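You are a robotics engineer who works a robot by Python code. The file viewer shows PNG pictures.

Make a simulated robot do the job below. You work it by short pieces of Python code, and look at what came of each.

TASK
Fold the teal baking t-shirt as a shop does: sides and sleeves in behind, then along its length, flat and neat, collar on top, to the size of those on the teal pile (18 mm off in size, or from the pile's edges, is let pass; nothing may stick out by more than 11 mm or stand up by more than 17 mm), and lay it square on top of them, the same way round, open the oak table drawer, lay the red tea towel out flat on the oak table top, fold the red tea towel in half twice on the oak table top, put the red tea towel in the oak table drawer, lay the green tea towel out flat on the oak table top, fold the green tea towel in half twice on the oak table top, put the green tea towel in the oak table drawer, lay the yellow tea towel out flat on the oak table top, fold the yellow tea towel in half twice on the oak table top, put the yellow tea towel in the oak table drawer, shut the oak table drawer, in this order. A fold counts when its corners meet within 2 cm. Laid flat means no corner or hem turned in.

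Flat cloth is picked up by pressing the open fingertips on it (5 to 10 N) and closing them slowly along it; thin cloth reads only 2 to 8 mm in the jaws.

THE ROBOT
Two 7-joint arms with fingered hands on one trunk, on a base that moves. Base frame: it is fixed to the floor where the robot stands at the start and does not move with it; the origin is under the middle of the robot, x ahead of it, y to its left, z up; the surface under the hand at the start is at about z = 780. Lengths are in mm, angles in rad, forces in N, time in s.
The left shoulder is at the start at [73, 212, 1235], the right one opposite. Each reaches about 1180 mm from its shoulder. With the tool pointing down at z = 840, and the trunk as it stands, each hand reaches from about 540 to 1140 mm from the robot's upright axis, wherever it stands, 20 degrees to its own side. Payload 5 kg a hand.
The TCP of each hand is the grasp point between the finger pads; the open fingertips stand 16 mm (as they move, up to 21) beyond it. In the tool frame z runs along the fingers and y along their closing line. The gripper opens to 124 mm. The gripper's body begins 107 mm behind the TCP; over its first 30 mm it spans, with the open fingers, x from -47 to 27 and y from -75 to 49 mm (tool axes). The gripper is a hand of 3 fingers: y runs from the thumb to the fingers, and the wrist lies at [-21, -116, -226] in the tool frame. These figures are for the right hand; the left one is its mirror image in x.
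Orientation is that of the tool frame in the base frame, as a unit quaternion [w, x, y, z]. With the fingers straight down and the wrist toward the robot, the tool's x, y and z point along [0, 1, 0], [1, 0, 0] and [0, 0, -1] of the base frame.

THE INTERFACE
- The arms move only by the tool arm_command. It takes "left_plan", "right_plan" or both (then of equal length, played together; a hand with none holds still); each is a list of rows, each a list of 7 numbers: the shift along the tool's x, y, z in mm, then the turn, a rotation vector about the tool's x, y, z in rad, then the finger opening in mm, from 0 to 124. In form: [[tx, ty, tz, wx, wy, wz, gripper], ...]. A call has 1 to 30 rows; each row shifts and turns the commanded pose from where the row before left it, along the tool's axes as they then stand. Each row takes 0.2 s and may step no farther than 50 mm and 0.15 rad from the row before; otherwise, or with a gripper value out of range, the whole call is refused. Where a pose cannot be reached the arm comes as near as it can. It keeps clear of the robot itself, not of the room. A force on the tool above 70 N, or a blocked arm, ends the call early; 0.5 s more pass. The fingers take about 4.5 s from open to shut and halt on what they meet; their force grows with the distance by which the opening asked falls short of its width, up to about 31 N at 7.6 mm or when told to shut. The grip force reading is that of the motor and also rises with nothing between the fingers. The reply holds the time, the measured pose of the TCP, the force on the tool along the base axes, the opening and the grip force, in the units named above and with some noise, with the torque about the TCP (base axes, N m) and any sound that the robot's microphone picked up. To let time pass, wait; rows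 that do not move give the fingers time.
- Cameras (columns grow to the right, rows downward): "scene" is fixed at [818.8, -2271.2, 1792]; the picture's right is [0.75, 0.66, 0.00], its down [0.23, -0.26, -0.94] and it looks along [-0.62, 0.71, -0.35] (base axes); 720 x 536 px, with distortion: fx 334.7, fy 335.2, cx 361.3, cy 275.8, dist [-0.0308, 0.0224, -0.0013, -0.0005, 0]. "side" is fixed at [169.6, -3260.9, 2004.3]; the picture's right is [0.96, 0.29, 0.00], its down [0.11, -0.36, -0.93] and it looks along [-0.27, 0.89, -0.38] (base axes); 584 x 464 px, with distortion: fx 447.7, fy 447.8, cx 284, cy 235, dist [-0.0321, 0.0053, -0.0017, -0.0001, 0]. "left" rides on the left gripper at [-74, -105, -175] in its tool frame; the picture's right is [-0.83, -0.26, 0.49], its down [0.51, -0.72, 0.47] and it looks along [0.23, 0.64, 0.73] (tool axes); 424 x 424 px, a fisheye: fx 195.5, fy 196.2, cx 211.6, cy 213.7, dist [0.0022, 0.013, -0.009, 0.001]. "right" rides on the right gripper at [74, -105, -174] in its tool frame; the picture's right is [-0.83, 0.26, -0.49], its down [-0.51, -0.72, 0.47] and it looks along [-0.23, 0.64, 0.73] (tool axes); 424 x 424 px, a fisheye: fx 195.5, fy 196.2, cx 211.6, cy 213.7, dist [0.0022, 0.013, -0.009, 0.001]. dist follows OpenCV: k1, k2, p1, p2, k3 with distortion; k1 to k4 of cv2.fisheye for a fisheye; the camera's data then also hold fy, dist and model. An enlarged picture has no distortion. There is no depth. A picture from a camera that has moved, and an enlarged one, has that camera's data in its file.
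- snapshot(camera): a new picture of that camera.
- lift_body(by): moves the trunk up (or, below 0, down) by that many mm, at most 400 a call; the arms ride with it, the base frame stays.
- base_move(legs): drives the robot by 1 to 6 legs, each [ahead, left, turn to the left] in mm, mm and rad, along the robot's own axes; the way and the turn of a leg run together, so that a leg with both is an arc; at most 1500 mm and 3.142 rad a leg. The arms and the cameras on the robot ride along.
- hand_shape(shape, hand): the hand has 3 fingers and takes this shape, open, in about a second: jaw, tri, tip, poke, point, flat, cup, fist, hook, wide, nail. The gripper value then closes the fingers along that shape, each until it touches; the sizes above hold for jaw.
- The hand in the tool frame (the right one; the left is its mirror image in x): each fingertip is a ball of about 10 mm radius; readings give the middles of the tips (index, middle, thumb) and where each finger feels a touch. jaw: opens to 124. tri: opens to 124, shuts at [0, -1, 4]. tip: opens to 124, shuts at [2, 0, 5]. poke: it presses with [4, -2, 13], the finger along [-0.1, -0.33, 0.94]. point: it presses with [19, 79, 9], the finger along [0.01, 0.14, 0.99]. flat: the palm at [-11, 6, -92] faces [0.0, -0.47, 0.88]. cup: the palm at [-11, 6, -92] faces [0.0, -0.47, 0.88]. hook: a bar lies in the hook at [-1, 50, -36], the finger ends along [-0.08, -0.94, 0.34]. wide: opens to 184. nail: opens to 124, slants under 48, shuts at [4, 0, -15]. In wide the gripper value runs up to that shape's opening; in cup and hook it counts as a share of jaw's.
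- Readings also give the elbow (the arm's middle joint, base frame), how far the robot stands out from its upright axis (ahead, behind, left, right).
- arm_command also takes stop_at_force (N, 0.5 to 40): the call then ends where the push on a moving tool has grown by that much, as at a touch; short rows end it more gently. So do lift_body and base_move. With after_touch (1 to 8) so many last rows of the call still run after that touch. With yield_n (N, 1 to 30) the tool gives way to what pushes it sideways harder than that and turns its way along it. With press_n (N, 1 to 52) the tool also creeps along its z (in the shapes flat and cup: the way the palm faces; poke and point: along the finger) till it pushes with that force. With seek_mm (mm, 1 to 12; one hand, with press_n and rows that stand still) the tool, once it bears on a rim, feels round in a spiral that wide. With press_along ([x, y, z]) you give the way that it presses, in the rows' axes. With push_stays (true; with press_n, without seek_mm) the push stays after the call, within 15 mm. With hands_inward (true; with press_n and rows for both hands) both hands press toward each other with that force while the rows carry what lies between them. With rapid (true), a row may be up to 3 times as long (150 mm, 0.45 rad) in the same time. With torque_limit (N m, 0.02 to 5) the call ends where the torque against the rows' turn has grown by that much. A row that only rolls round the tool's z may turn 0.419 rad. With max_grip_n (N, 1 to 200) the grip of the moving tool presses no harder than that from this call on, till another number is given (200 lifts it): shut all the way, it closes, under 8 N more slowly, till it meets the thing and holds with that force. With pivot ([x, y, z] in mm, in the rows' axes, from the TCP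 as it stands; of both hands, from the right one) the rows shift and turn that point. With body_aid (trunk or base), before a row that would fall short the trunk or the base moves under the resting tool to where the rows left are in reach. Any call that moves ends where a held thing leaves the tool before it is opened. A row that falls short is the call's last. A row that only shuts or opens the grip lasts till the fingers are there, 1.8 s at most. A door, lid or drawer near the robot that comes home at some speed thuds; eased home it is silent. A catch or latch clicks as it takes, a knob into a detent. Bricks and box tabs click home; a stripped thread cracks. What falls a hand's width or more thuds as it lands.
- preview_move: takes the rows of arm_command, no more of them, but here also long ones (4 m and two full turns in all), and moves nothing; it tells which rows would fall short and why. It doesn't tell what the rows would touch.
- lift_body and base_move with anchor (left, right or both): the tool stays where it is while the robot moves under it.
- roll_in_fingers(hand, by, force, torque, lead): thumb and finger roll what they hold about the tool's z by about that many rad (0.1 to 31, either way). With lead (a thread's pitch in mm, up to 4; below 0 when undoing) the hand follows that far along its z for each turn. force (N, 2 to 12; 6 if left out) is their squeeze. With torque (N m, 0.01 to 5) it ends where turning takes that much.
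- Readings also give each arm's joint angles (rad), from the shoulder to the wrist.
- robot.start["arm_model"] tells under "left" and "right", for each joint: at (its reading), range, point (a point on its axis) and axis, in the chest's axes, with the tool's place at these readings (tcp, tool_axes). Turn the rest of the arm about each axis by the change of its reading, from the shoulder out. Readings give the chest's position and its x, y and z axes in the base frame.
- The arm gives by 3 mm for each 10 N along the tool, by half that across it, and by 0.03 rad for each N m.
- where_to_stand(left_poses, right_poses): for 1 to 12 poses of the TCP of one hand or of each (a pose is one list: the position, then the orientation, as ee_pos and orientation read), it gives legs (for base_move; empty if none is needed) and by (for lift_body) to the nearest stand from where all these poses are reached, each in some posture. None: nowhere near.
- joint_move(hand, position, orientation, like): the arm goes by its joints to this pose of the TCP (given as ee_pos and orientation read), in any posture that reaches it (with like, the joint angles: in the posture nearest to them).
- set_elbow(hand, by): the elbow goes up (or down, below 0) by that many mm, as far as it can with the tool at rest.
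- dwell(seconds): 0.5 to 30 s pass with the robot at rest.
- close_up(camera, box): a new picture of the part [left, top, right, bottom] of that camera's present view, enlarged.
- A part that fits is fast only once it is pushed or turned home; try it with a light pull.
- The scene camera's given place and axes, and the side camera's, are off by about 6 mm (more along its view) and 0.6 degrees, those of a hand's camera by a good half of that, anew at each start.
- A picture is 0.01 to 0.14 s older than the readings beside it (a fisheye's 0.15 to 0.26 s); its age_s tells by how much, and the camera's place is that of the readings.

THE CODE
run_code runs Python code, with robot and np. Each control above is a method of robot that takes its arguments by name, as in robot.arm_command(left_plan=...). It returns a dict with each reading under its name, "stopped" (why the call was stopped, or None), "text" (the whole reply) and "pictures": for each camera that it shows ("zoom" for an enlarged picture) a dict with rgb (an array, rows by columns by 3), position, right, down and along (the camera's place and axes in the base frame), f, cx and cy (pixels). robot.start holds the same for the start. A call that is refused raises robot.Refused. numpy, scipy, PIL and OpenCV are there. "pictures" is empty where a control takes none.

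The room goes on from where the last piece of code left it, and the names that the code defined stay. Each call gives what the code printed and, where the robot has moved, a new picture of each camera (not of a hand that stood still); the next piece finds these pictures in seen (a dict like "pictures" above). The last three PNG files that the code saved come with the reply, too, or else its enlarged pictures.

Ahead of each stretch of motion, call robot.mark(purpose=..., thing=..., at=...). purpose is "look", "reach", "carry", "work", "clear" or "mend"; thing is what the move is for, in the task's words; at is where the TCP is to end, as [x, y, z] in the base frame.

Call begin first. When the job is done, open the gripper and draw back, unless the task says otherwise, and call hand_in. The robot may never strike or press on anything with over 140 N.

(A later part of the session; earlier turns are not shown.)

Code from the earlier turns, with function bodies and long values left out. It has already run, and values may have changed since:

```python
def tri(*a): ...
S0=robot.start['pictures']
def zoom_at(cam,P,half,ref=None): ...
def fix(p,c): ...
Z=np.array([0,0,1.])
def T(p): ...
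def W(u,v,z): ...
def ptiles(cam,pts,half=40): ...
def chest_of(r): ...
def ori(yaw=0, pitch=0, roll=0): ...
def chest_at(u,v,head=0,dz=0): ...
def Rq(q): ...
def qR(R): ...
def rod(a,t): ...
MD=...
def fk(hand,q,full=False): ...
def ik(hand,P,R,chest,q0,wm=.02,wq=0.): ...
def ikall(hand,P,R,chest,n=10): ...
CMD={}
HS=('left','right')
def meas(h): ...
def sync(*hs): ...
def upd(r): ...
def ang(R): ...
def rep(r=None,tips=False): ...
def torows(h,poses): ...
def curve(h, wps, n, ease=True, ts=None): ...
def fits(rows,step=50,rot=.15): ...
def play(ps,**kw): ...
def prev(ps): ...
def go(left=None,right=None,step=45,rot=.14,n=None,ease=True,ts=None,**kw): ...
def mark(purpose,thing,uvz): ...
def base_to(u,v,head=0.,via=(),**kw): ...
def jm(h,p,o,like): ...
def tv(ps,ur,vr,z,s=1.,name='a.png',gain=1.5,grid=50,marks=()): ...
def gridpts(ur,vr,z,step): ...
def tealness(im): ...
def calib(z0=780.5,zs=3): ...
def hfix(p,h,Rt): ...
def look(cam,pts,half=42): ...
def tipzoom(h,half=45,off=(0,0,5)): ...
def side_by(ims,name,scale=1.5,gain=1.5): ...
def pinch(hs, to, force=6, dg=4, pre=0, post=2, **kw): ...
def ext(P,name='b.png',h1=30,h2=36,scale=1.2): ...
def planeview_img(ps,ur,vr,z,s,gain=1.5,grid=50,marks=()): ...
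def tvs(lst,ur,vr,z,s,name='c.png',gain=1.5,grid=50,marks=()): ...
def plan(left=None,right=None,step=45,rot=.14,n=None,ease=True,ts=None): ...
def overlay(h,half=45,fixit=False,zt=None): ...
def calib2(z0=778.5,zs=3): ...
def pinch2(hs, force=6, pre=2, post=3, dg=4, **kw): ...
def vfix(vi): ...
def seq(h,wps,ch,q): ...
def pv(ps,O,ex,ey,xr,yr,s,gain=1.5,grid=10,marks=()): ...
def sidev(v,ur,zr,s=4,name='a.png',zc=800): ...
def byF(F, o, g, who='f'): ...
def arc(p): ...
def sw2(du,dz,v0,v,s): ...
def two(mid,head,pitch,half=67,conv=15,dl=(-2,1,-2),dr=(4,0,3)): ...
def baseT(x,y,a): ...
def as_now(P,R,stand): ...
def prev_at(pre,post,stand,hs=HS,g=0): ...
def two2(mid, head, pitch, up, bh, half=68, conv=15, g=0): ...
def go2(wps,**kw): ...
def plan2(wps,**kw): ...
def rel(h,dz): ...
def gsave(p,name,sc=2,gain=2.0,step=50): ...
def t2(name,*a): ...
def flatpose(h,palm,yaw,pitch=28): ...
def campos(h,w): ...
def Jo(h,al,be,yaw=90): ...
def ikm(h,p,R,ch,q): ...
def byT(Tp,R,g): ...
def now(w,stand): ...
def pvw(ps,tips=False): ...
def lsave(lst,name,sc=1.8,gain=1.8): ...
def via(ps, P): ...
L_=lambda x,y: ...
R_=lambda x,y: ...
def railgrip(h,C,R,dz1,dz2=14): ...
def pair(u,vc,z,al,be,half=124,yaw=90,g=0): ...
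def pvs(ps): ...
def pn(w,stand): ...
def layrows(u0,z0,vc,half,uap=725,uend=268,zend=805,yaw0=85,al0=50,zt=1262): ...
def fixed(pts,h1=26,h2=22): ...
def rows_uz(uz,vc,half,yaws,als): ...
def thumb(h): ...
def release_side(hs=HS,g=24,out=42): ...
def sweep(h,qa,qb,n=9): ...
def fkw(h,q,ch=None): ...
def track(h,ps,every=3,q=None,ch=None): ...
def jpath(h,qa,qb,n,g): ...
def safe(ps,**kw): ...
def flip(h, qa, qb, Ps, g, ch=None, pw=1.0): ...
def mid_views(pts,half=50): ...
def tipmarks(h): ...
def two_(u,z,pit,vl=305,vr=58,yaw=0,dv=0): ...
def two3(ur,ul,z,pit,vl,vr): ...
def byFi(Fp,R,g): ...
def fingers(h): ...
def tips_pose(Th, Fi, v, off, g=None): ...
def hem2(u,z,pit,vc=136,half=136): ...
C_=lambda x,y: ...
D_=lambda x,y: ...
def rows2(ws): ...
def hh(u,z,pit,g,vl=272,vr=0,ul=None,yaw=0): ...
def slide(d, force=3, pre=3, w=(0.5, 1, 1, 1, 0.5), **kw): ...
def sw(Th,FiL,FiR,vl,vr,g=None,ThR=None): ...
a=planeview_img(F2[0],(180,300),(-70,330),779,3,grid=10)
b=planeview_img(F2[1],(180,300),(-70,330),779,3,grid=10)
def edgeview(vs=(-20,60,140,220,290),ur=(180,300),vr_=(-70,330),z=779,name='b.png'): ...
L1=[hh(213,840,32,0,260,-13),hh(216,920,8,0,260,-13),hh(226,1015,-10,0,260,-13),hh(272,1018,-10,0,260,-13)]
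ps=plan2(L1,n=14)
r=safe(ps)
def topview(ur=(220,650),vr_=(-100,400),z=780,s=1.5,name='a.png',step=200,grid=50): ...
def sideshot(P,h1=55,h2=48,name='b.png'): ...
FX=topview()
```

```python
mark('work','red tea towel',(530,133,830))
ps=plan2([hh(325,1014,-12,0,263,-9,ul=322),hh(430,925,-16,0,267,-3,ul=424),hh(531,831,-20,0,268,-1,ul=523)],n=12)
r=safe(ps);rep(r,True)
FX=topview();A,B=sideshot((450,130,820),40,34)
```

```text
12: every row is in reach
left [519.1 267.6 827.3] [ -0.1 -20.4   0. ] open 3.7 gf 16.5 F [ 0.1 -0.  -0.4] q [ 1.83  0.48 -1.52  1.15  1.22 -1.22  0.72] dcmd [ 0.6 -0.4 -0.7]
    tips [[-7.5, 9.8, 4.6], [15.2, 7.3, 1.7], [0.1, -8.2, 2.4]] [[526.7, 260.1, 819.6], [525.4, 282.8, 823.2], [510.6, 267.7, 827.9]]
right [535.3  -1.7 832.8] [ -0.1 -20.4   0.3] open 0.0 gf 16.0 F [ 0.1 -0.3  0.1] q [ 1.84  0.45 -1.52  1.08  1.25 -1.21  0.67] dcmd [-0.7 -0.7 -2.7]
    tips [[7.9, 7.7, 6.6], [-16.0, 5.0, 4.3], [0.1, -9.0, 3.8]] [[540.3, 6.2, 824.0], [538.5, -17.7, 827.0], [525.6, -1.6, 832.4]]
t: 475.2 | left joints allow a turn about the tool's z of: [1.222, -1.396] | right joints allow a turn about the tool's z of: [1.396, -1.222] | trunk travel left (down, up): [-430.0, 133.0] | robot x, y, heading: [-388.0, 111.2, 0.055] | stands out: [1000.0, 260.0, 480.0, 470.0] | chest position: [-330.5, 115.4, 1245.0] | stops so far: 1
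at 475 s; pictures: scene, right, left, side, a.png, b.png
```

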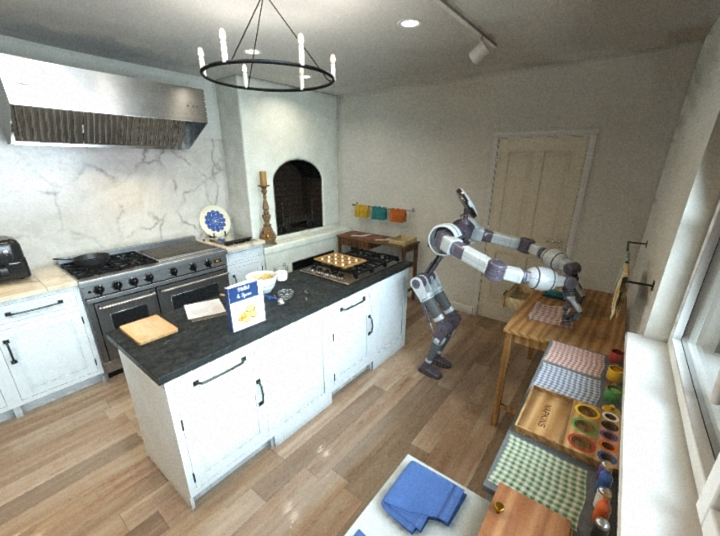

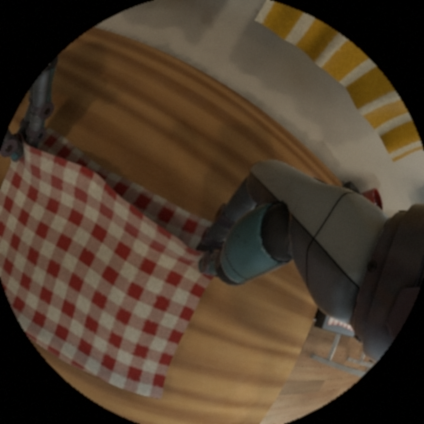

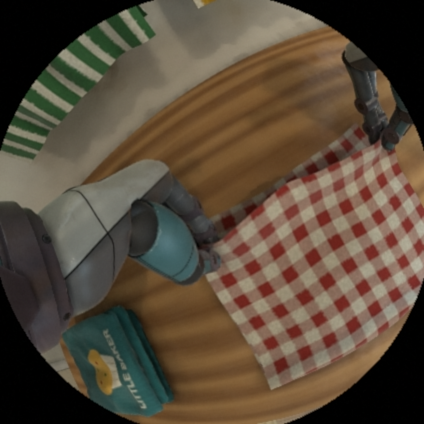

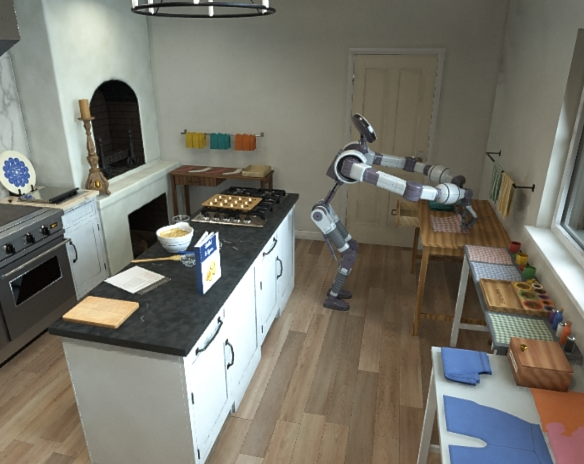

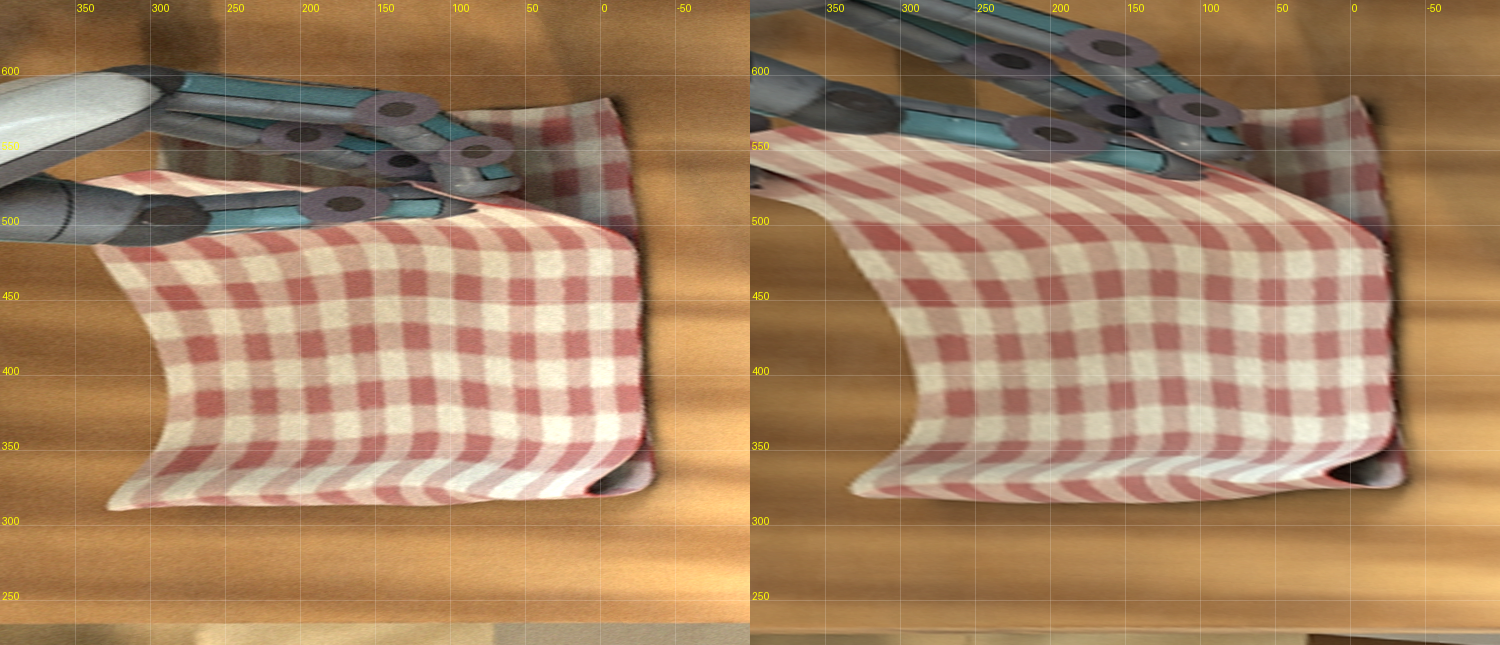

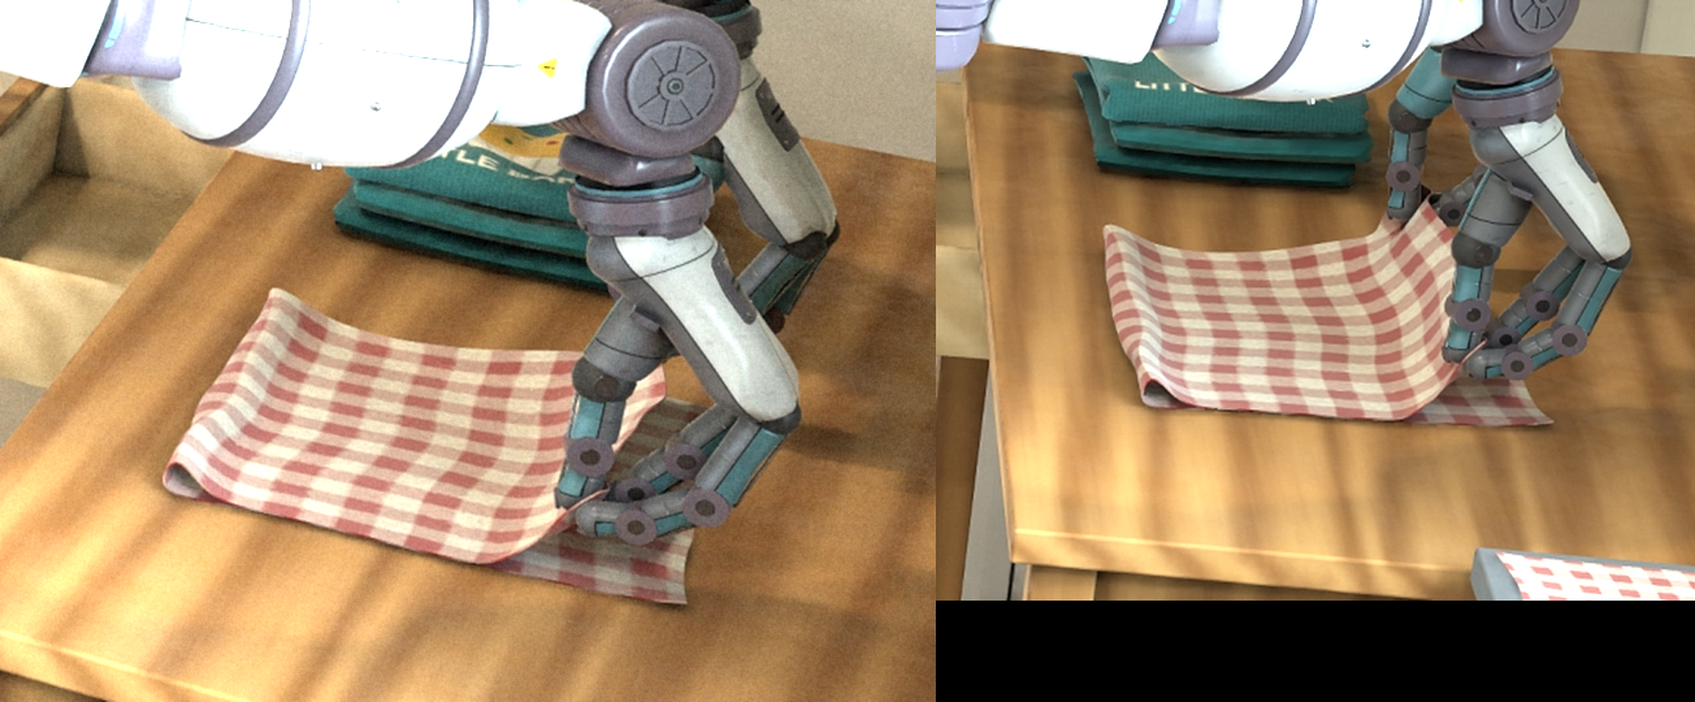

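```python
mark('work','red tea towel',(560,133,800))
ps=plan2([hh(552,813,-20,0,268,-1,ul=544),hh(564,803,-20,0,268,-1,ul=555)],n=4,ease=False)
ps['left']=[(p-Z*2,R,g) for p,R,g in ps['left']];ps['right']=[(p+Z*2,R,g) for p,R,g in ps['right']]
r=safe(ps);rep(r,True)
FX=topview();A,B=sideshot((480,130,800),34,28)
side_by([tipzoom('left',60),tipzoom('right',60)],'c.png',1.5,1.8)
```

```text
4: every row is in reach
left [550.6 267.4 797.1] [ -0.1 -20.3   0. ] open 3.7 gf 16.4 F [-0.3 -0.6 -0.5] q [ 1.8   0.39 -1.51  0.96  1.23 -1.17  0.62] dcmd [ 0.1 -0.6 -0.9]
    tips [[-7.5, 9.8, 4.6], [15.2, 7.3, 1.7], [0.1, -8.2, 2.4]] [[558.2, 259.9, 789.4], [556.8, 282.6, 793.0], [542.1, 267.5, 797.7]]
right [567.6  -1.7 807.8] [ -0.1 -20.3   0.3] open 0.0 gf 15.7 F [ 0.1 -0.4  0.3] q [ 1.83  0.36 -1.53  0.88  1.28 -1.16  0.57] dcmd [-1.4 -0.7 -1.7]
    tips [[7.9, 7.7, 6.6], [-16.0, 5.0, 4.3], [0.1, -9.0, 3.8]] [[572.5, 6.2, 799.0], [570.7, -17.7, 801.9], [557.8, -1.6, 807.4]]
t: 476.7 | left joints allow a turn about the tool's z of: [0.873, -1.222] | right joints allow a turn about the tool's z of: [1.047, -0.873] | trunk travel left (down, up): [-430.0, 133.0] | robot x, y, heading: [-388.0, 111.1, 0.055] | stands out: [1030.0, 260.0, 440.0, 420.0] | chest position: [-331.3, 115.2, 1245.1] | stops so far: 1
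at 477 s; pictures: scene, right, left, side, a.png, b.png, c.png
```

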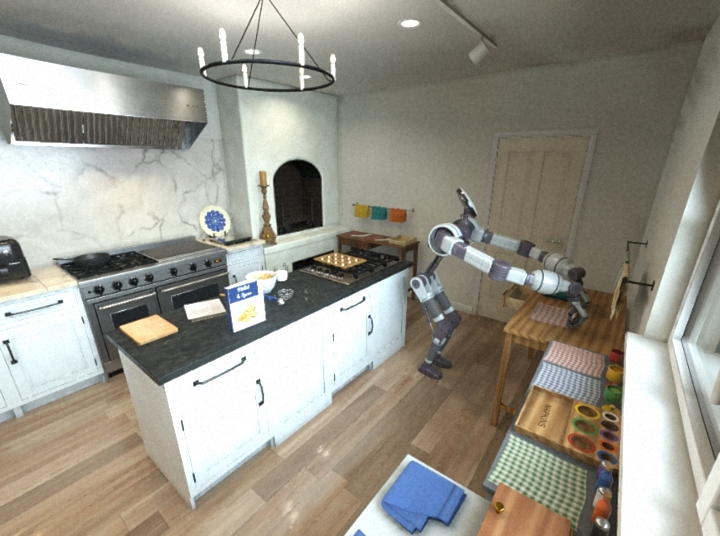

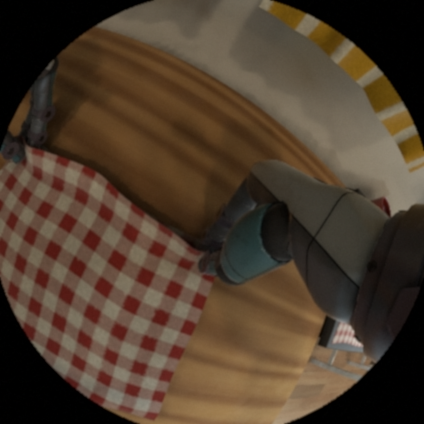

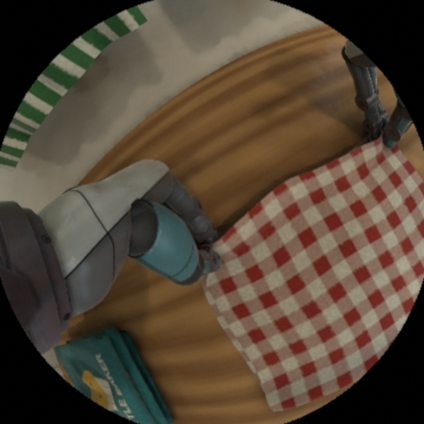

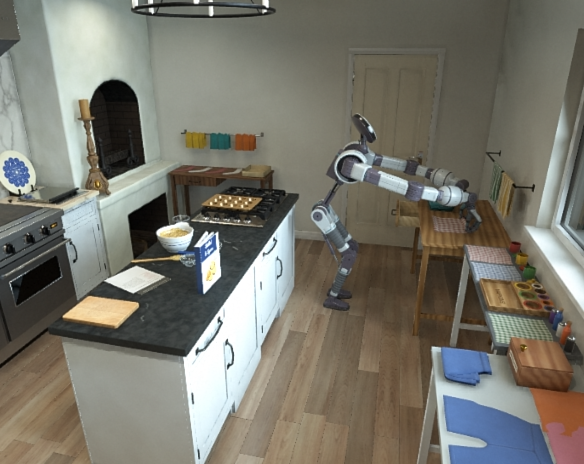

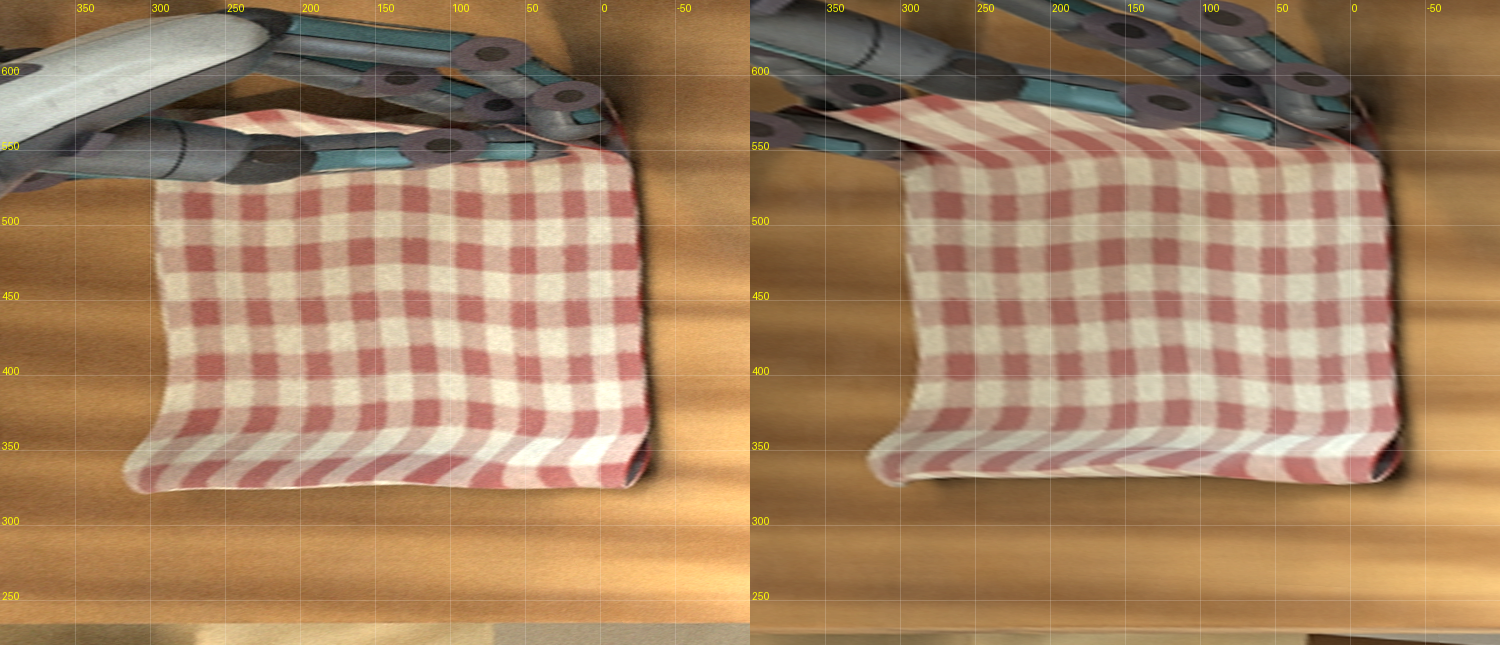

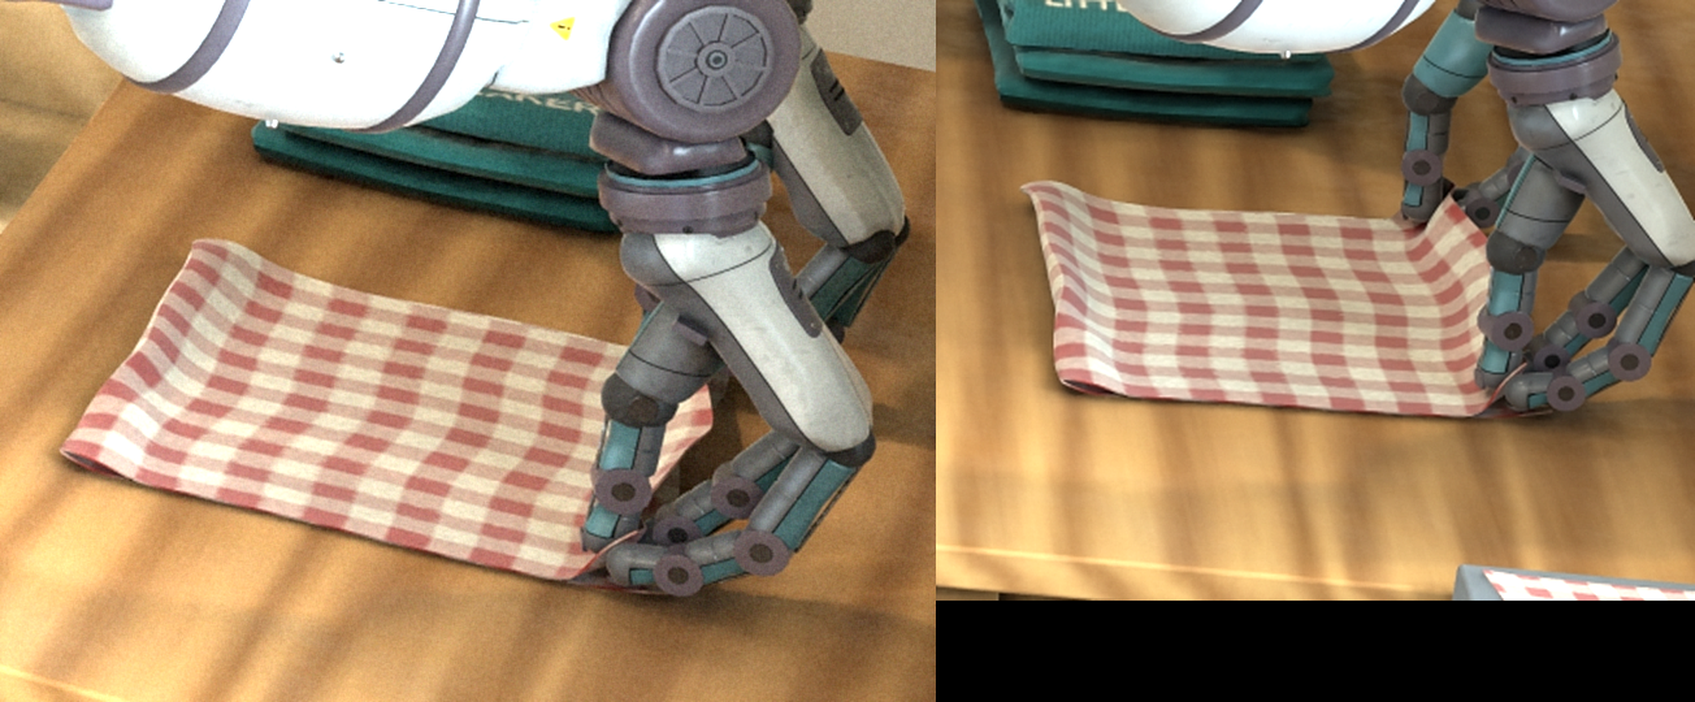

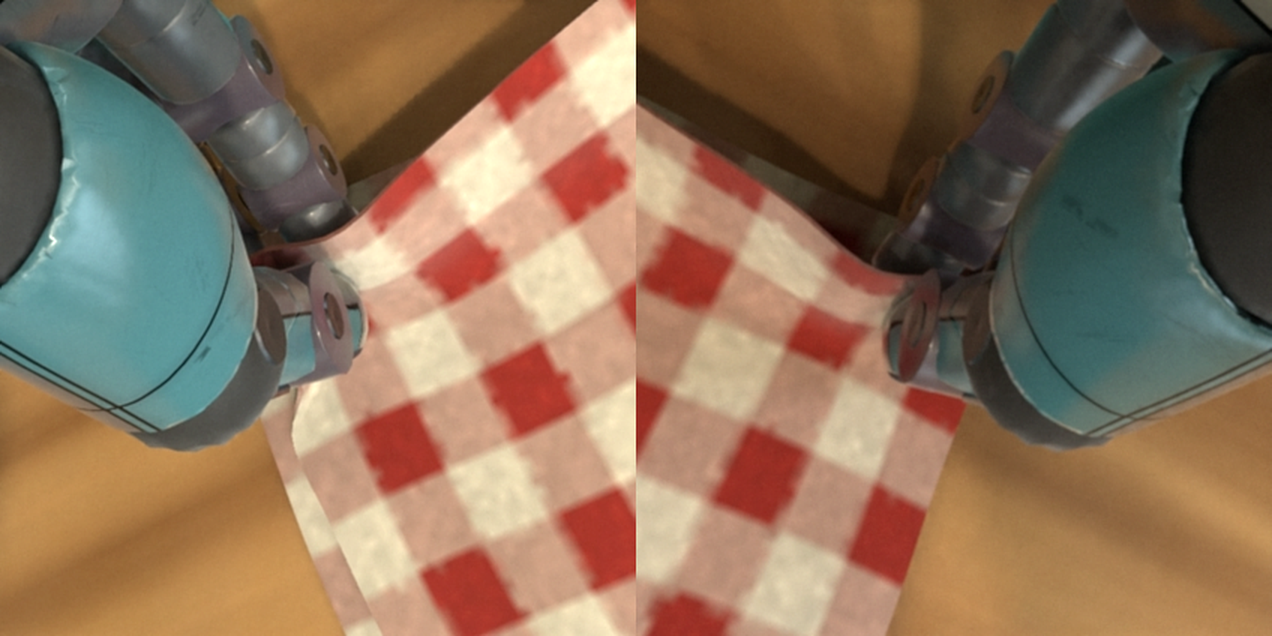

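```python
mark('clear','red tea towel',(575,133,830))
def tp2(Th,Fi,vl,vr,dl=0,dr=0,oL=(-4.5,-6),oR=(5,7),g=None):
    return dict(left=tips_pose(np.add(Th,[dl,0]),np.add(Fi,[dl,0]),vl,np.array(oL),g),right=tips_pose(np.add(Th,[dr,0]),np.add(Fi,[dr,0]),vr,np.array(oR),g))
w0={'left':(tuple(T(CMD['left'][0])+[-8,3,-2]),None,0),'right':(tuple(T(CMD['right'][0])+[-2,0,-1]),None,0)}
r=safe(plan2([w0],n=2,ease=False))
# thumbs stay, fingers draw out
tl,tr=thumb('left'),thumb('right');print(tl,tr)
w1={'left':byT(tl+[0,0,-3],ori(0,-12,0),16),'right':byT(tr+[0,0,-3],ori(0,-12,0),16)}
w2={'left':byT(tl+[0,0,-6],ori(0,-3,0),42),'right':byT(tr+[0,0,-6],ori(0,-3,0),42)}
ps=plan2([w1,w2],n=7,ease=False,ts=[0,3,7])
for h in HS: print([ (T(p+R@np.array([0,g/2+10,5])).round()).tolist() for p,R,g in ps[h]])
r=safe(ps);rep(r,True)
FX=topview();A,B=sideshot((480,130,800),34,28)
side_by([tipzoom('left',70),tipzoom('right',70)],'c.png',1.5,1.8)
```

```text
2: every row is in reach
[534.29848309 270.23421991 795.59145781] [556.8507296   -0.9097387  805.84128542]
[[556.0, 271.0, 786.0], [562.0, 270.0, 785.0], [568.0, 270.0, 784.0], [575.0, 270.0, 784.0], [582.0, 270.0, 784.0], [588.0, 270.0, 784.0], [595.0, 270.0, 785.0]]
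[[580.0, -1.0, 797.0], [585.0, -1.0, 795.0], [591.0, -1.0, 794.0], [597.0, -1.0, 794.0], [604.0, -1.0, 794.0], [611.0, -1.0, 794.0], [618.0, -1.0, 795.0]]
7: every row is in reach
left [564.2 270.  790.7] [-0.  -3.3  0.2] open 41.8 gf 0.0 F [ 0.1 -0.7 -0.7] q [ 1.77  0.51 -1.55  1.21  0.92 -0.96  0.9 ] dcmd [-0.2 -0.3 -0.8]
    tips [[-8.1, 30.3, 5.2], [14.6, 31.4, 5.0], [-0.1, -32.6, 2.0]] [[594.2, 261.9, 783.7], [595.3, 284.6, 783.9], [531.6, 269.9, 790.6]]
right [586.   -1.5 802. ] [-0.  -3.2  0.2] open 47.5 gf 0.0 F [-1.  -0.4  3.9] q [ 1.8   0.47 -1.58  1.12  0.98 -0.93  0.86] dcmd [-1.  -0.6  0.2]
    tips [[9.7, 37.3, 4.0], [-15.4, 37.4, 3.9], [0.5, -30.9, 4.1]] [[623.0, 8.2, 796.0], [623.1, -16.9, 796.0], [554.9, -0.9, 799.6]]
t: 480.1 | right_touch: [[13.7, 38.3, 16.1], -, -] | left joints allow a turn about the tool's z of: [1.396, -1.571] | right joints allow a turn about the tool's z of: [1.396, -1.222] | trunk travel left (down, up): [-430.0, 133.0] | robot x, y, heading: [-388.0, 111.1, 0.055] | stands out: [1050.0, 260.0, 490.0, 480.0] | chest position: [-331.5, 115.4, 1245.3] | stops so far: 1
at 481 s; pictures: scene, right, left, side, a.png, b.png, c.png
```

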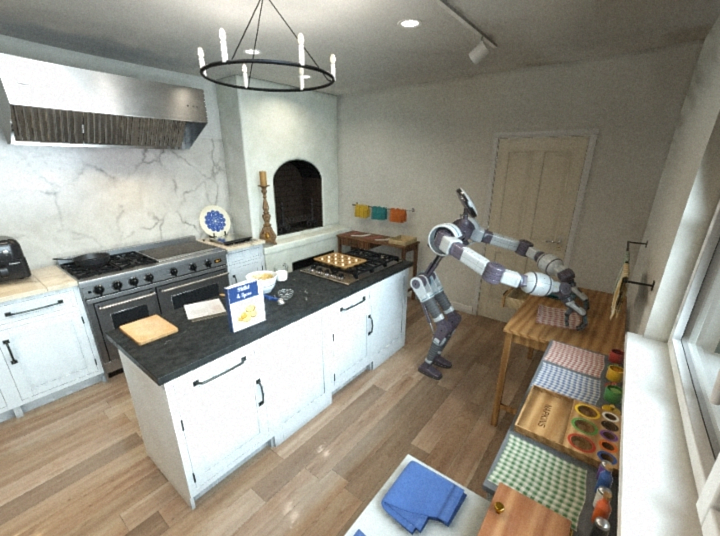

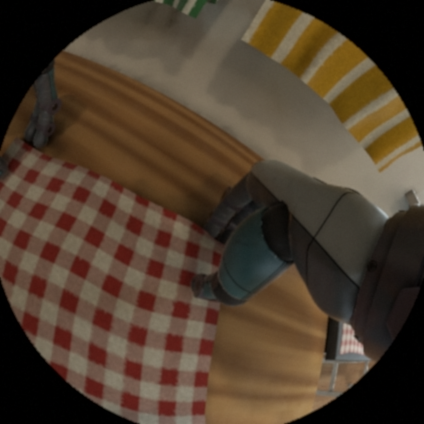

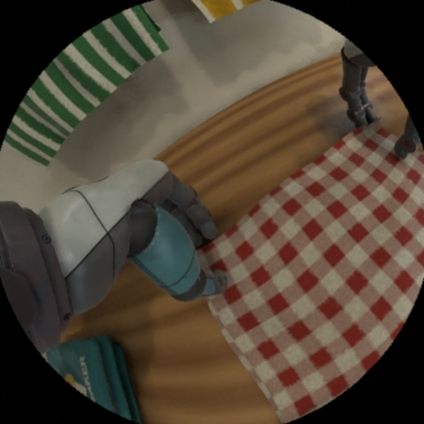

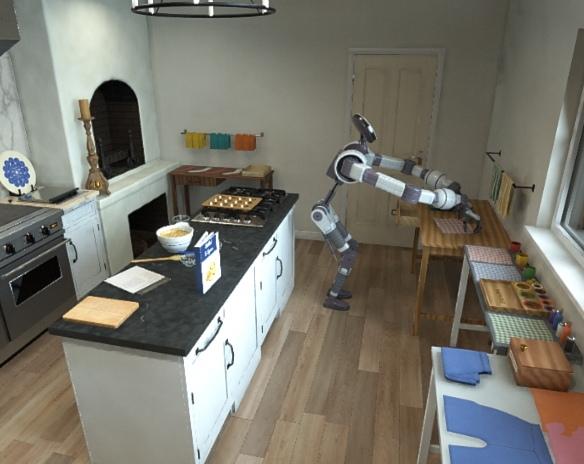

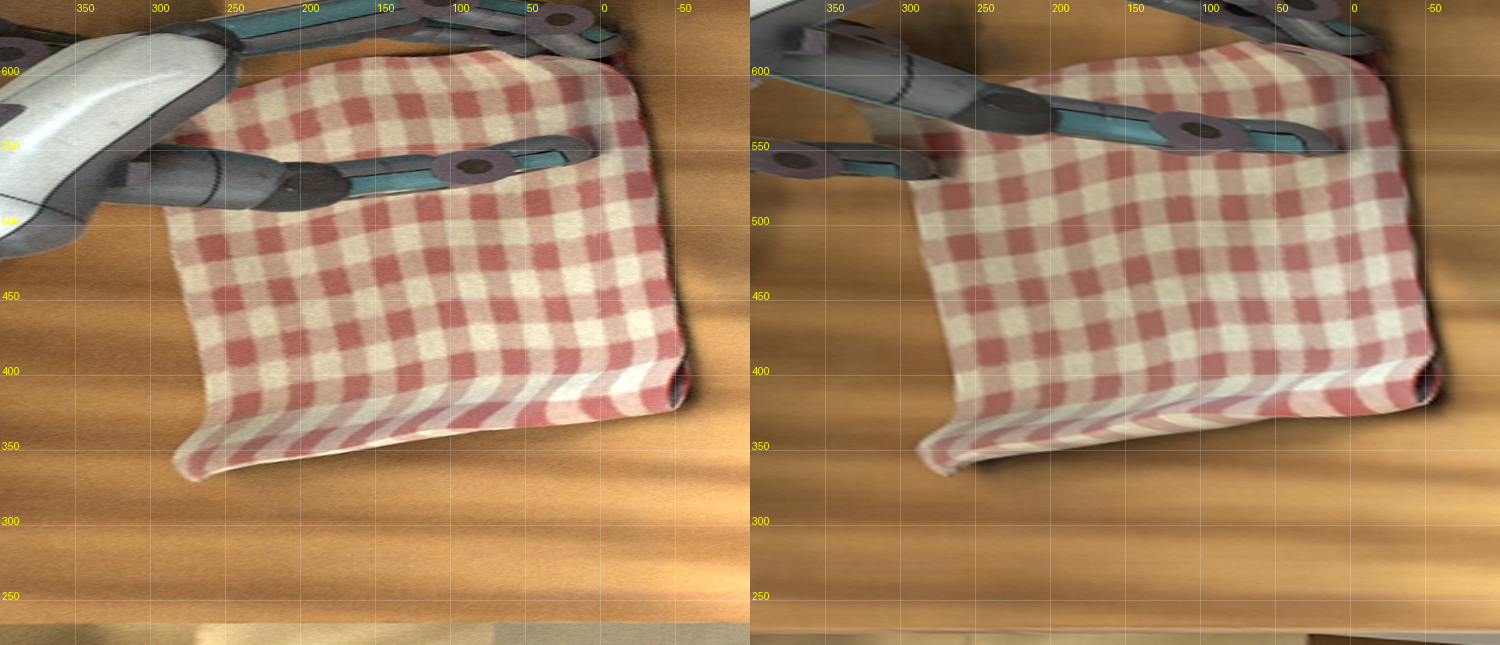

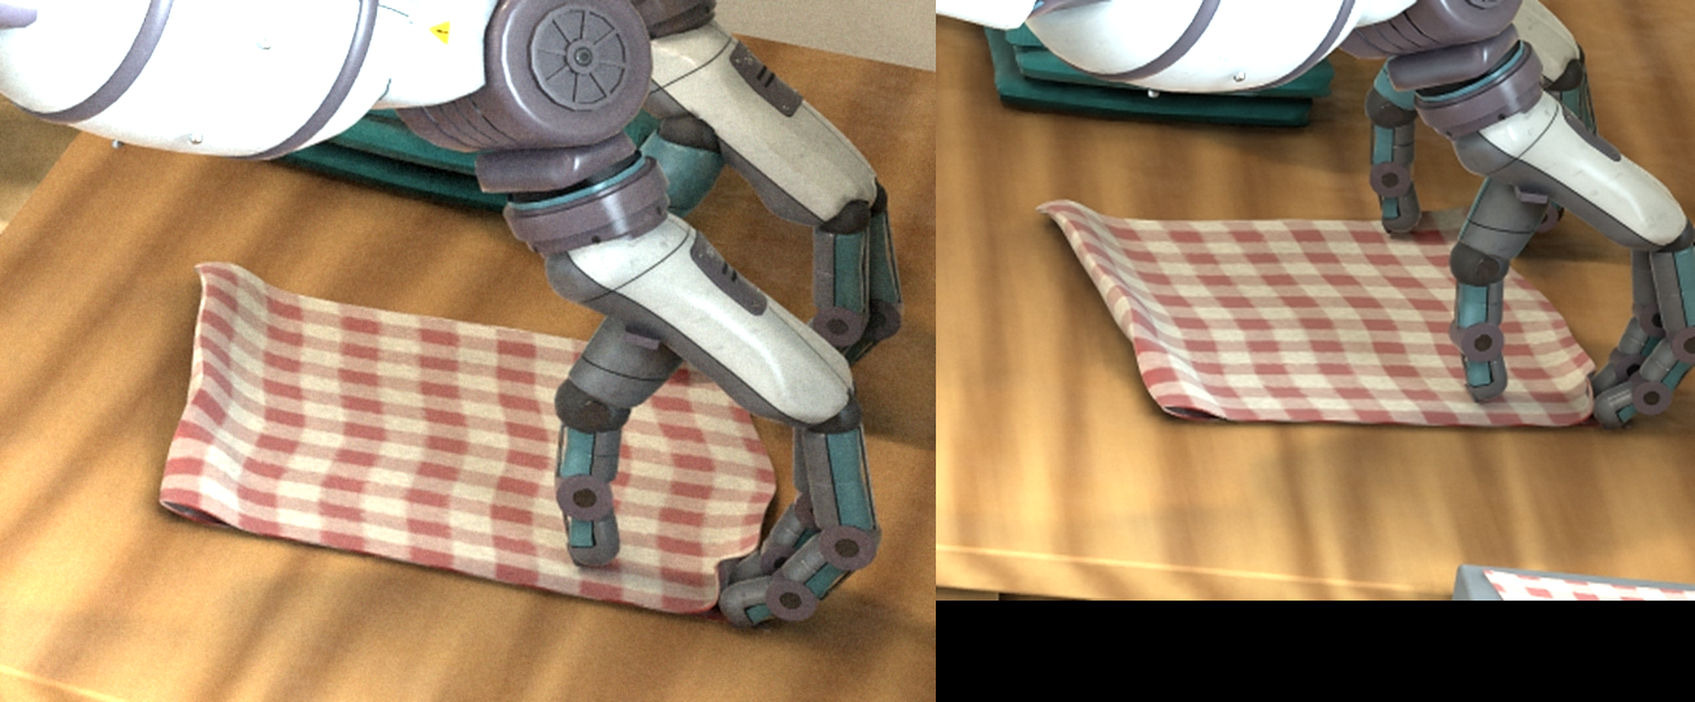

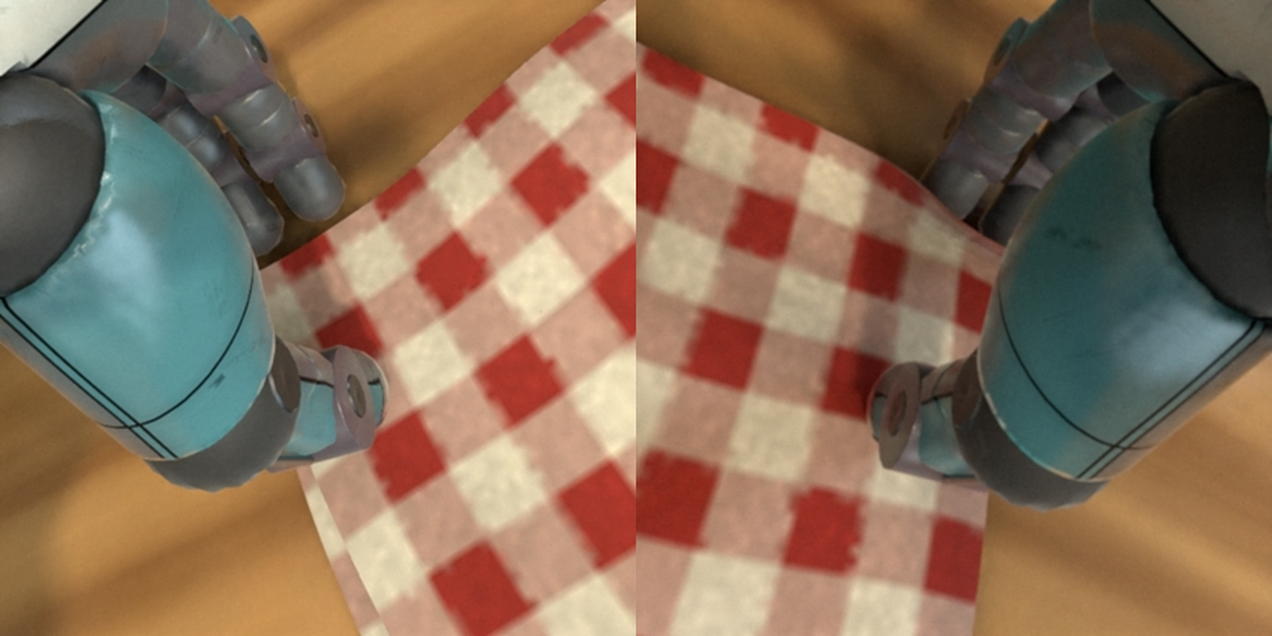

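```python
tr=thumb('right')
mark('clear','red tea towel',(595,0,805))
ps=plan(right=[byT(tr+[0,0,-2.5],ori(0,1.5,0),48),byT(tr+[0,0,-2.5],ori(0,2,0),70)],n=6,ease=False,ts=[0,2,6])
r=safe(ps);rep(None,True)
mark('reach','red tea towel',(480,125,815))
wl=[((560,268,825),(0,-2,0),55),((510,190,835),(-25,-1,0),90),((476,128,815),(-40,-1,0),110)]
wr=[((592,-3,835),(0,2,0),70),((490,-80,870),(0,5,0),60),((330,-110,870),(0,15,0),45)]
ps=plan(left=wl,right=wr,n=12);track('left',ps['left'],4)
r=safe(ps);rep(r,True)
FX=topview();
HL=look('left',[W(600,290,780),W(620,0,780),W(380,-40,780),W(340,260,780)],45)
HR=look('right',[W(600,290,780),W(620,0,780),W(380,-40,780),W(340,260,780)],45)
tvs([HL,HR],(280,680),(-100,350),781,1.6,'b.png',1.8)
```

```text
6: every row is in reach
left [564.4 269.8 790.5] [ 0.1 -3.2  0.1] open 42.1 gf 0.0 F [-0.3 -0.7 -0.8] q [ 1.77  0.51 -1.55  1.21  0.92 -0.96  0.9 ] dcmd [-0.  -0.5 -1. ]
    tips [[-8.1, 30.3, 5.2], [14.6, 31.4, 5.0], [-0.1, -32.6, 2.0]] [[594.4, 261.7, 783.6], [595.5, 284.4, 783.8], [531.8, 269.6, 790.3]]
right [598.3  -1.1 801.4] [0.  1.5 0.2] open 72.2 gf 0.0 F [ 1.4 -0.8  3.2] q [ 1.79  0.48 -1.58  1.14  0.88 -0.87  0.92] dcmd [-0.5 -0.1 -0.7]
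    tips [[9.1, 44.5, 4.3], [-15.0, 44.1, 4.7], [0.1, -51.2, 4.3]] [[642.9, 8.1, 798.3], [642.5, -16.0, 797.8], [547.2, -1.0, 795.7]]
    l [545. 249. 831.] [-9. -2. -0.] [ 1.79  0.56 -1.52  1.33  0.95 -0.95  0.78] 0 [ 110.  570. 1130.]
    l [507. 184. 835.] [-27.  -1.  -0.] [ 1.77  0.55 -1.51  1.41  1.05 -0.89  0.53] 0 [ 110.  560. 1120.]
    l [476. 128. 815.] [-40.  -1.  -0.] [ 1.74  0.5  -1.5   1.41  1.14 -0.84  0.3 ] 0 [ 110.  540. 1100.]
12: every row is in reach
left [476.5 127.2 814.5] [-39.9  -1.6   0.1] open 99.0 gf 0.2 F [-0.2 -0.6 -0.3] q [ 1.78  0.5  -1.56  1.4   1.17 -0.82  0.31] dcmd [ 0.5 -0.8 -0.5]
    tips [[-8.3, 60.0, 4.9], [16.5, 60.7, 4.2], [1.6, -60.8, 3.7]] [[517.2, 82.4, 807.9], [533.6, 101.0, 808.6], [430.8, 167.4, 812.5]]
right [ 329.  -110.4  868.4] [-0.4 15.   0.3] open 46.1 gf 0.1 F [ 0.4 -0.4  0.1] q [ 1.69  1.12 -1.58  2.15  0.34 -1.06  1.41] dcmd [-1.  -0.4 -1.6]
    tips [[8.2, 32.4, 5.1], [-14.2, 32.4, 4.6], [-0.4, -32.8, 3.2]] [[361.7, -102.4, 871.9], [361.4, -124.8, 872.3], [298.1, -110.6, 856.8]]
t: 486.2 | left joints allow a turn about the tool's z of: [1.571, -2.793] | right joints allow a turn about the tool's z of: [1.745, -0.873] | trunk travel left (down, up): [-430.0, 133.0] | robot x, y, heading: [-388.0, 111.1, 0.055] | stands out: [950.0, 260.0, 490.0, 700.0] | chest position: [-330.8, 115.4, 1245.0] | stops so far: 1
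at 486 s; pictures: scene, right, left, side, a.png, b.png
```

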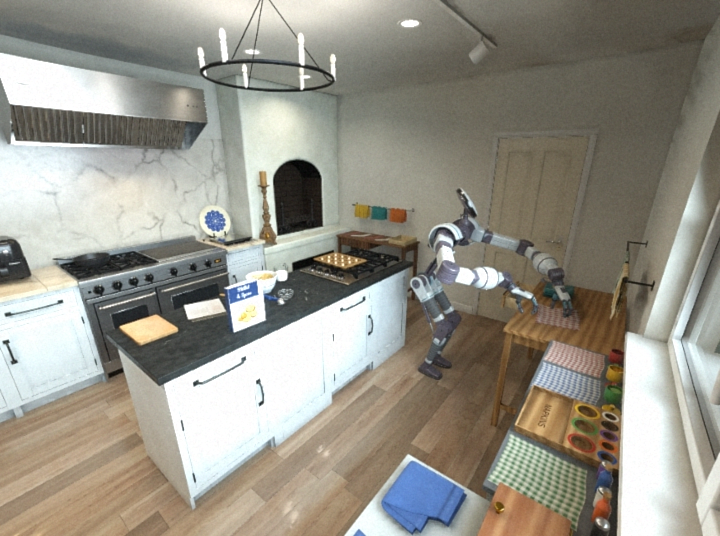

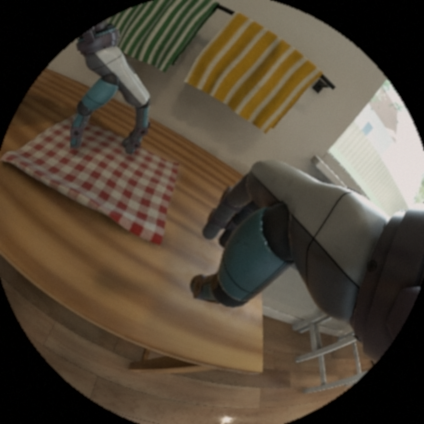

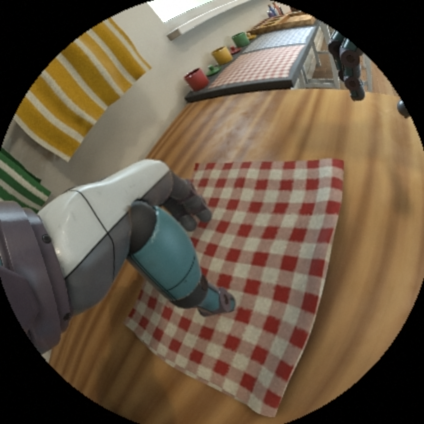

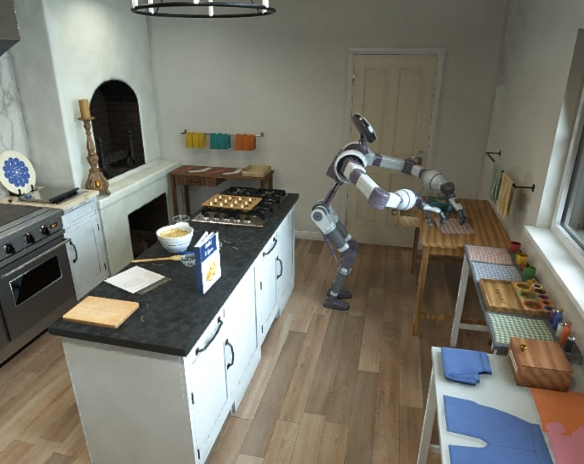

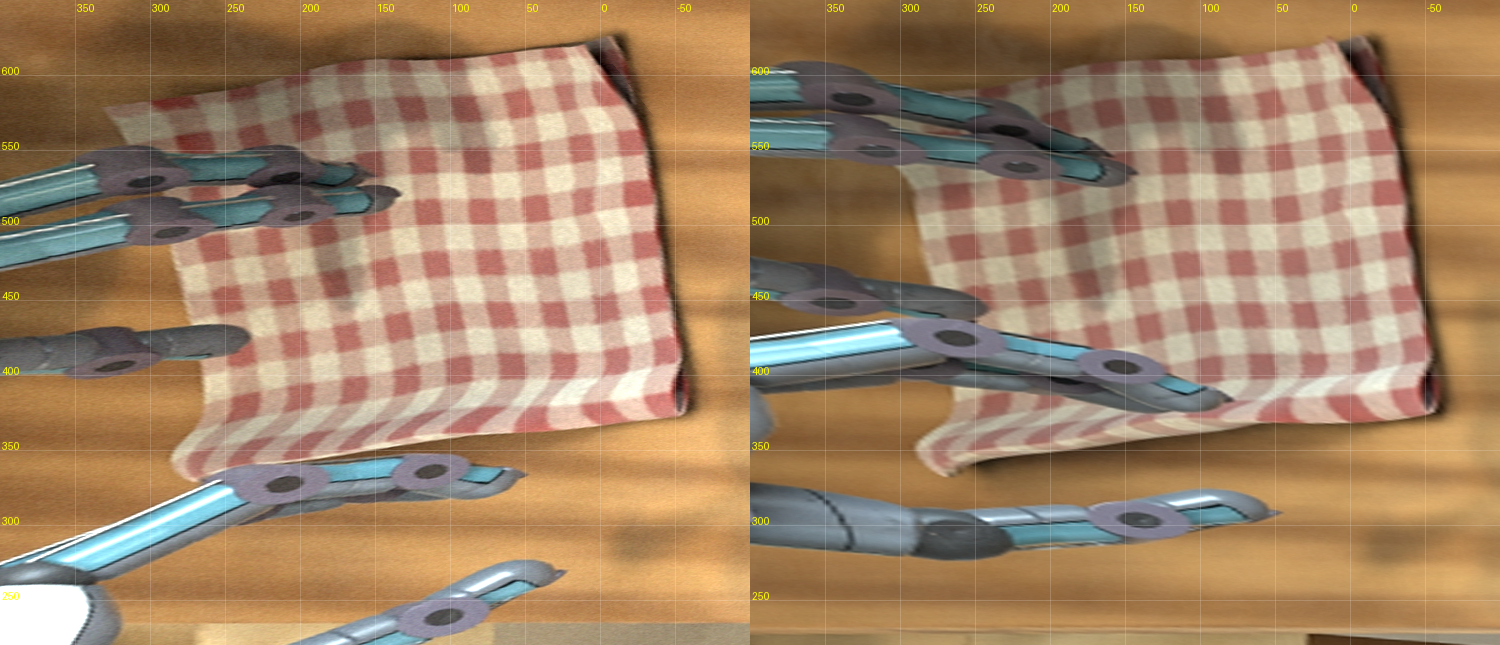

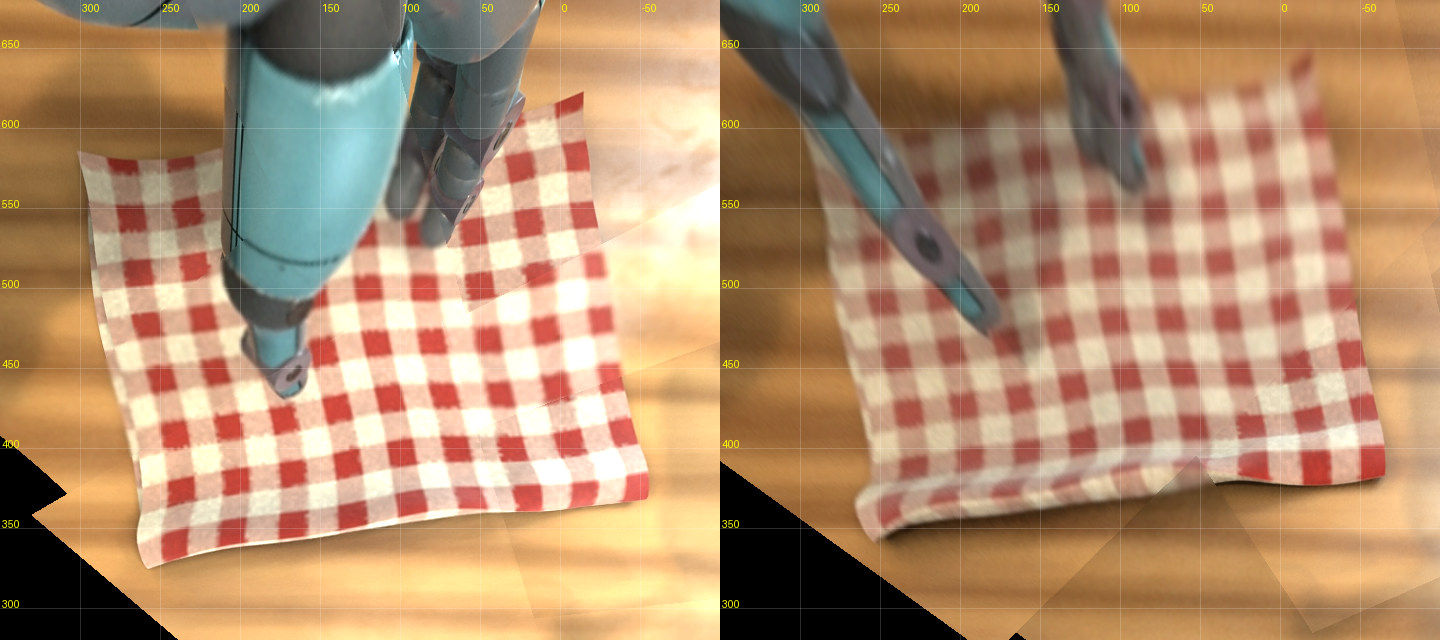

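```python
mark('work','red tea towel',(470,127,790))
r=safe(plan(left=[((476,128,793),(-40,-1,0),104)],n=3,ease=False))
r=slide({'left':(-8,0,28)},3.5,pre=4,w=(.5,1,1,1,1,.5));rep(r,True)
FX=topview()
HL=look('left',[W(500,330,780),W(650,70,780),W(460,-60,780),W(290,180,780)],45)
HR=look('right',[W(500,330,780),W(650,70,780),W(460,-60,780),W(290,180,780)],45)
tvs([HL,HR],(250,700),(-100,380),781,1.5,'b.png',1.8)
```

```text
3: every row is in reach
left [469.3 126.3 790.2] [-12.   -1.2  -0.2] open 105.6 gf 0.0 F [ 0.7 -1.6  3.9] q [ 1.71  0.47 -1.54  1.48  0.76 -1.04  1.01] dcmd [0. 0. 0.]
    tips [[-9.1, 60.1, 5.3], [16.7, 62.3, 4.5], [-0.2, -62.5, 4.4]] [[526.1, 104.9, 783.7], [533.6, 129.7, 784.3], [408.0, 139.0, 787.1]]
right [ 329.  -110.7  868.3] [-0.4 14.9  0.3] open 46.1 gf 0.1 F [ 0.5 -0.4  0.1] q [ 1.69  1.12 -1.58  2.15  0.34 -1.06  1.4 ] dcmd [-1.  -0.7 -1.7]
    tips [[8.2, 32.4, 5.1], [-14.2, 32.4, 4.6], [-0.4, -32.8, 3.2]] [[361.7, -102.7, 871.7], [361.4, -125.1, 872.1], [298.1, -110.9, 856.8]]
t: 489.7 | left joints allow a turn about the tool's z of: [2.094, -2.443] | trunk travel left (down, up): [-430.0, 133.0] | robot x, y, heading: [-388.0, 111.1, 0.055] | stands out: [950.0, 260.0, 470.0, 700.0] | chest position: [-331.1, 115.4, 1244.5] | stops so far: 1
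at 490 s; pictures: scene, left, side, a.png, b.png
```

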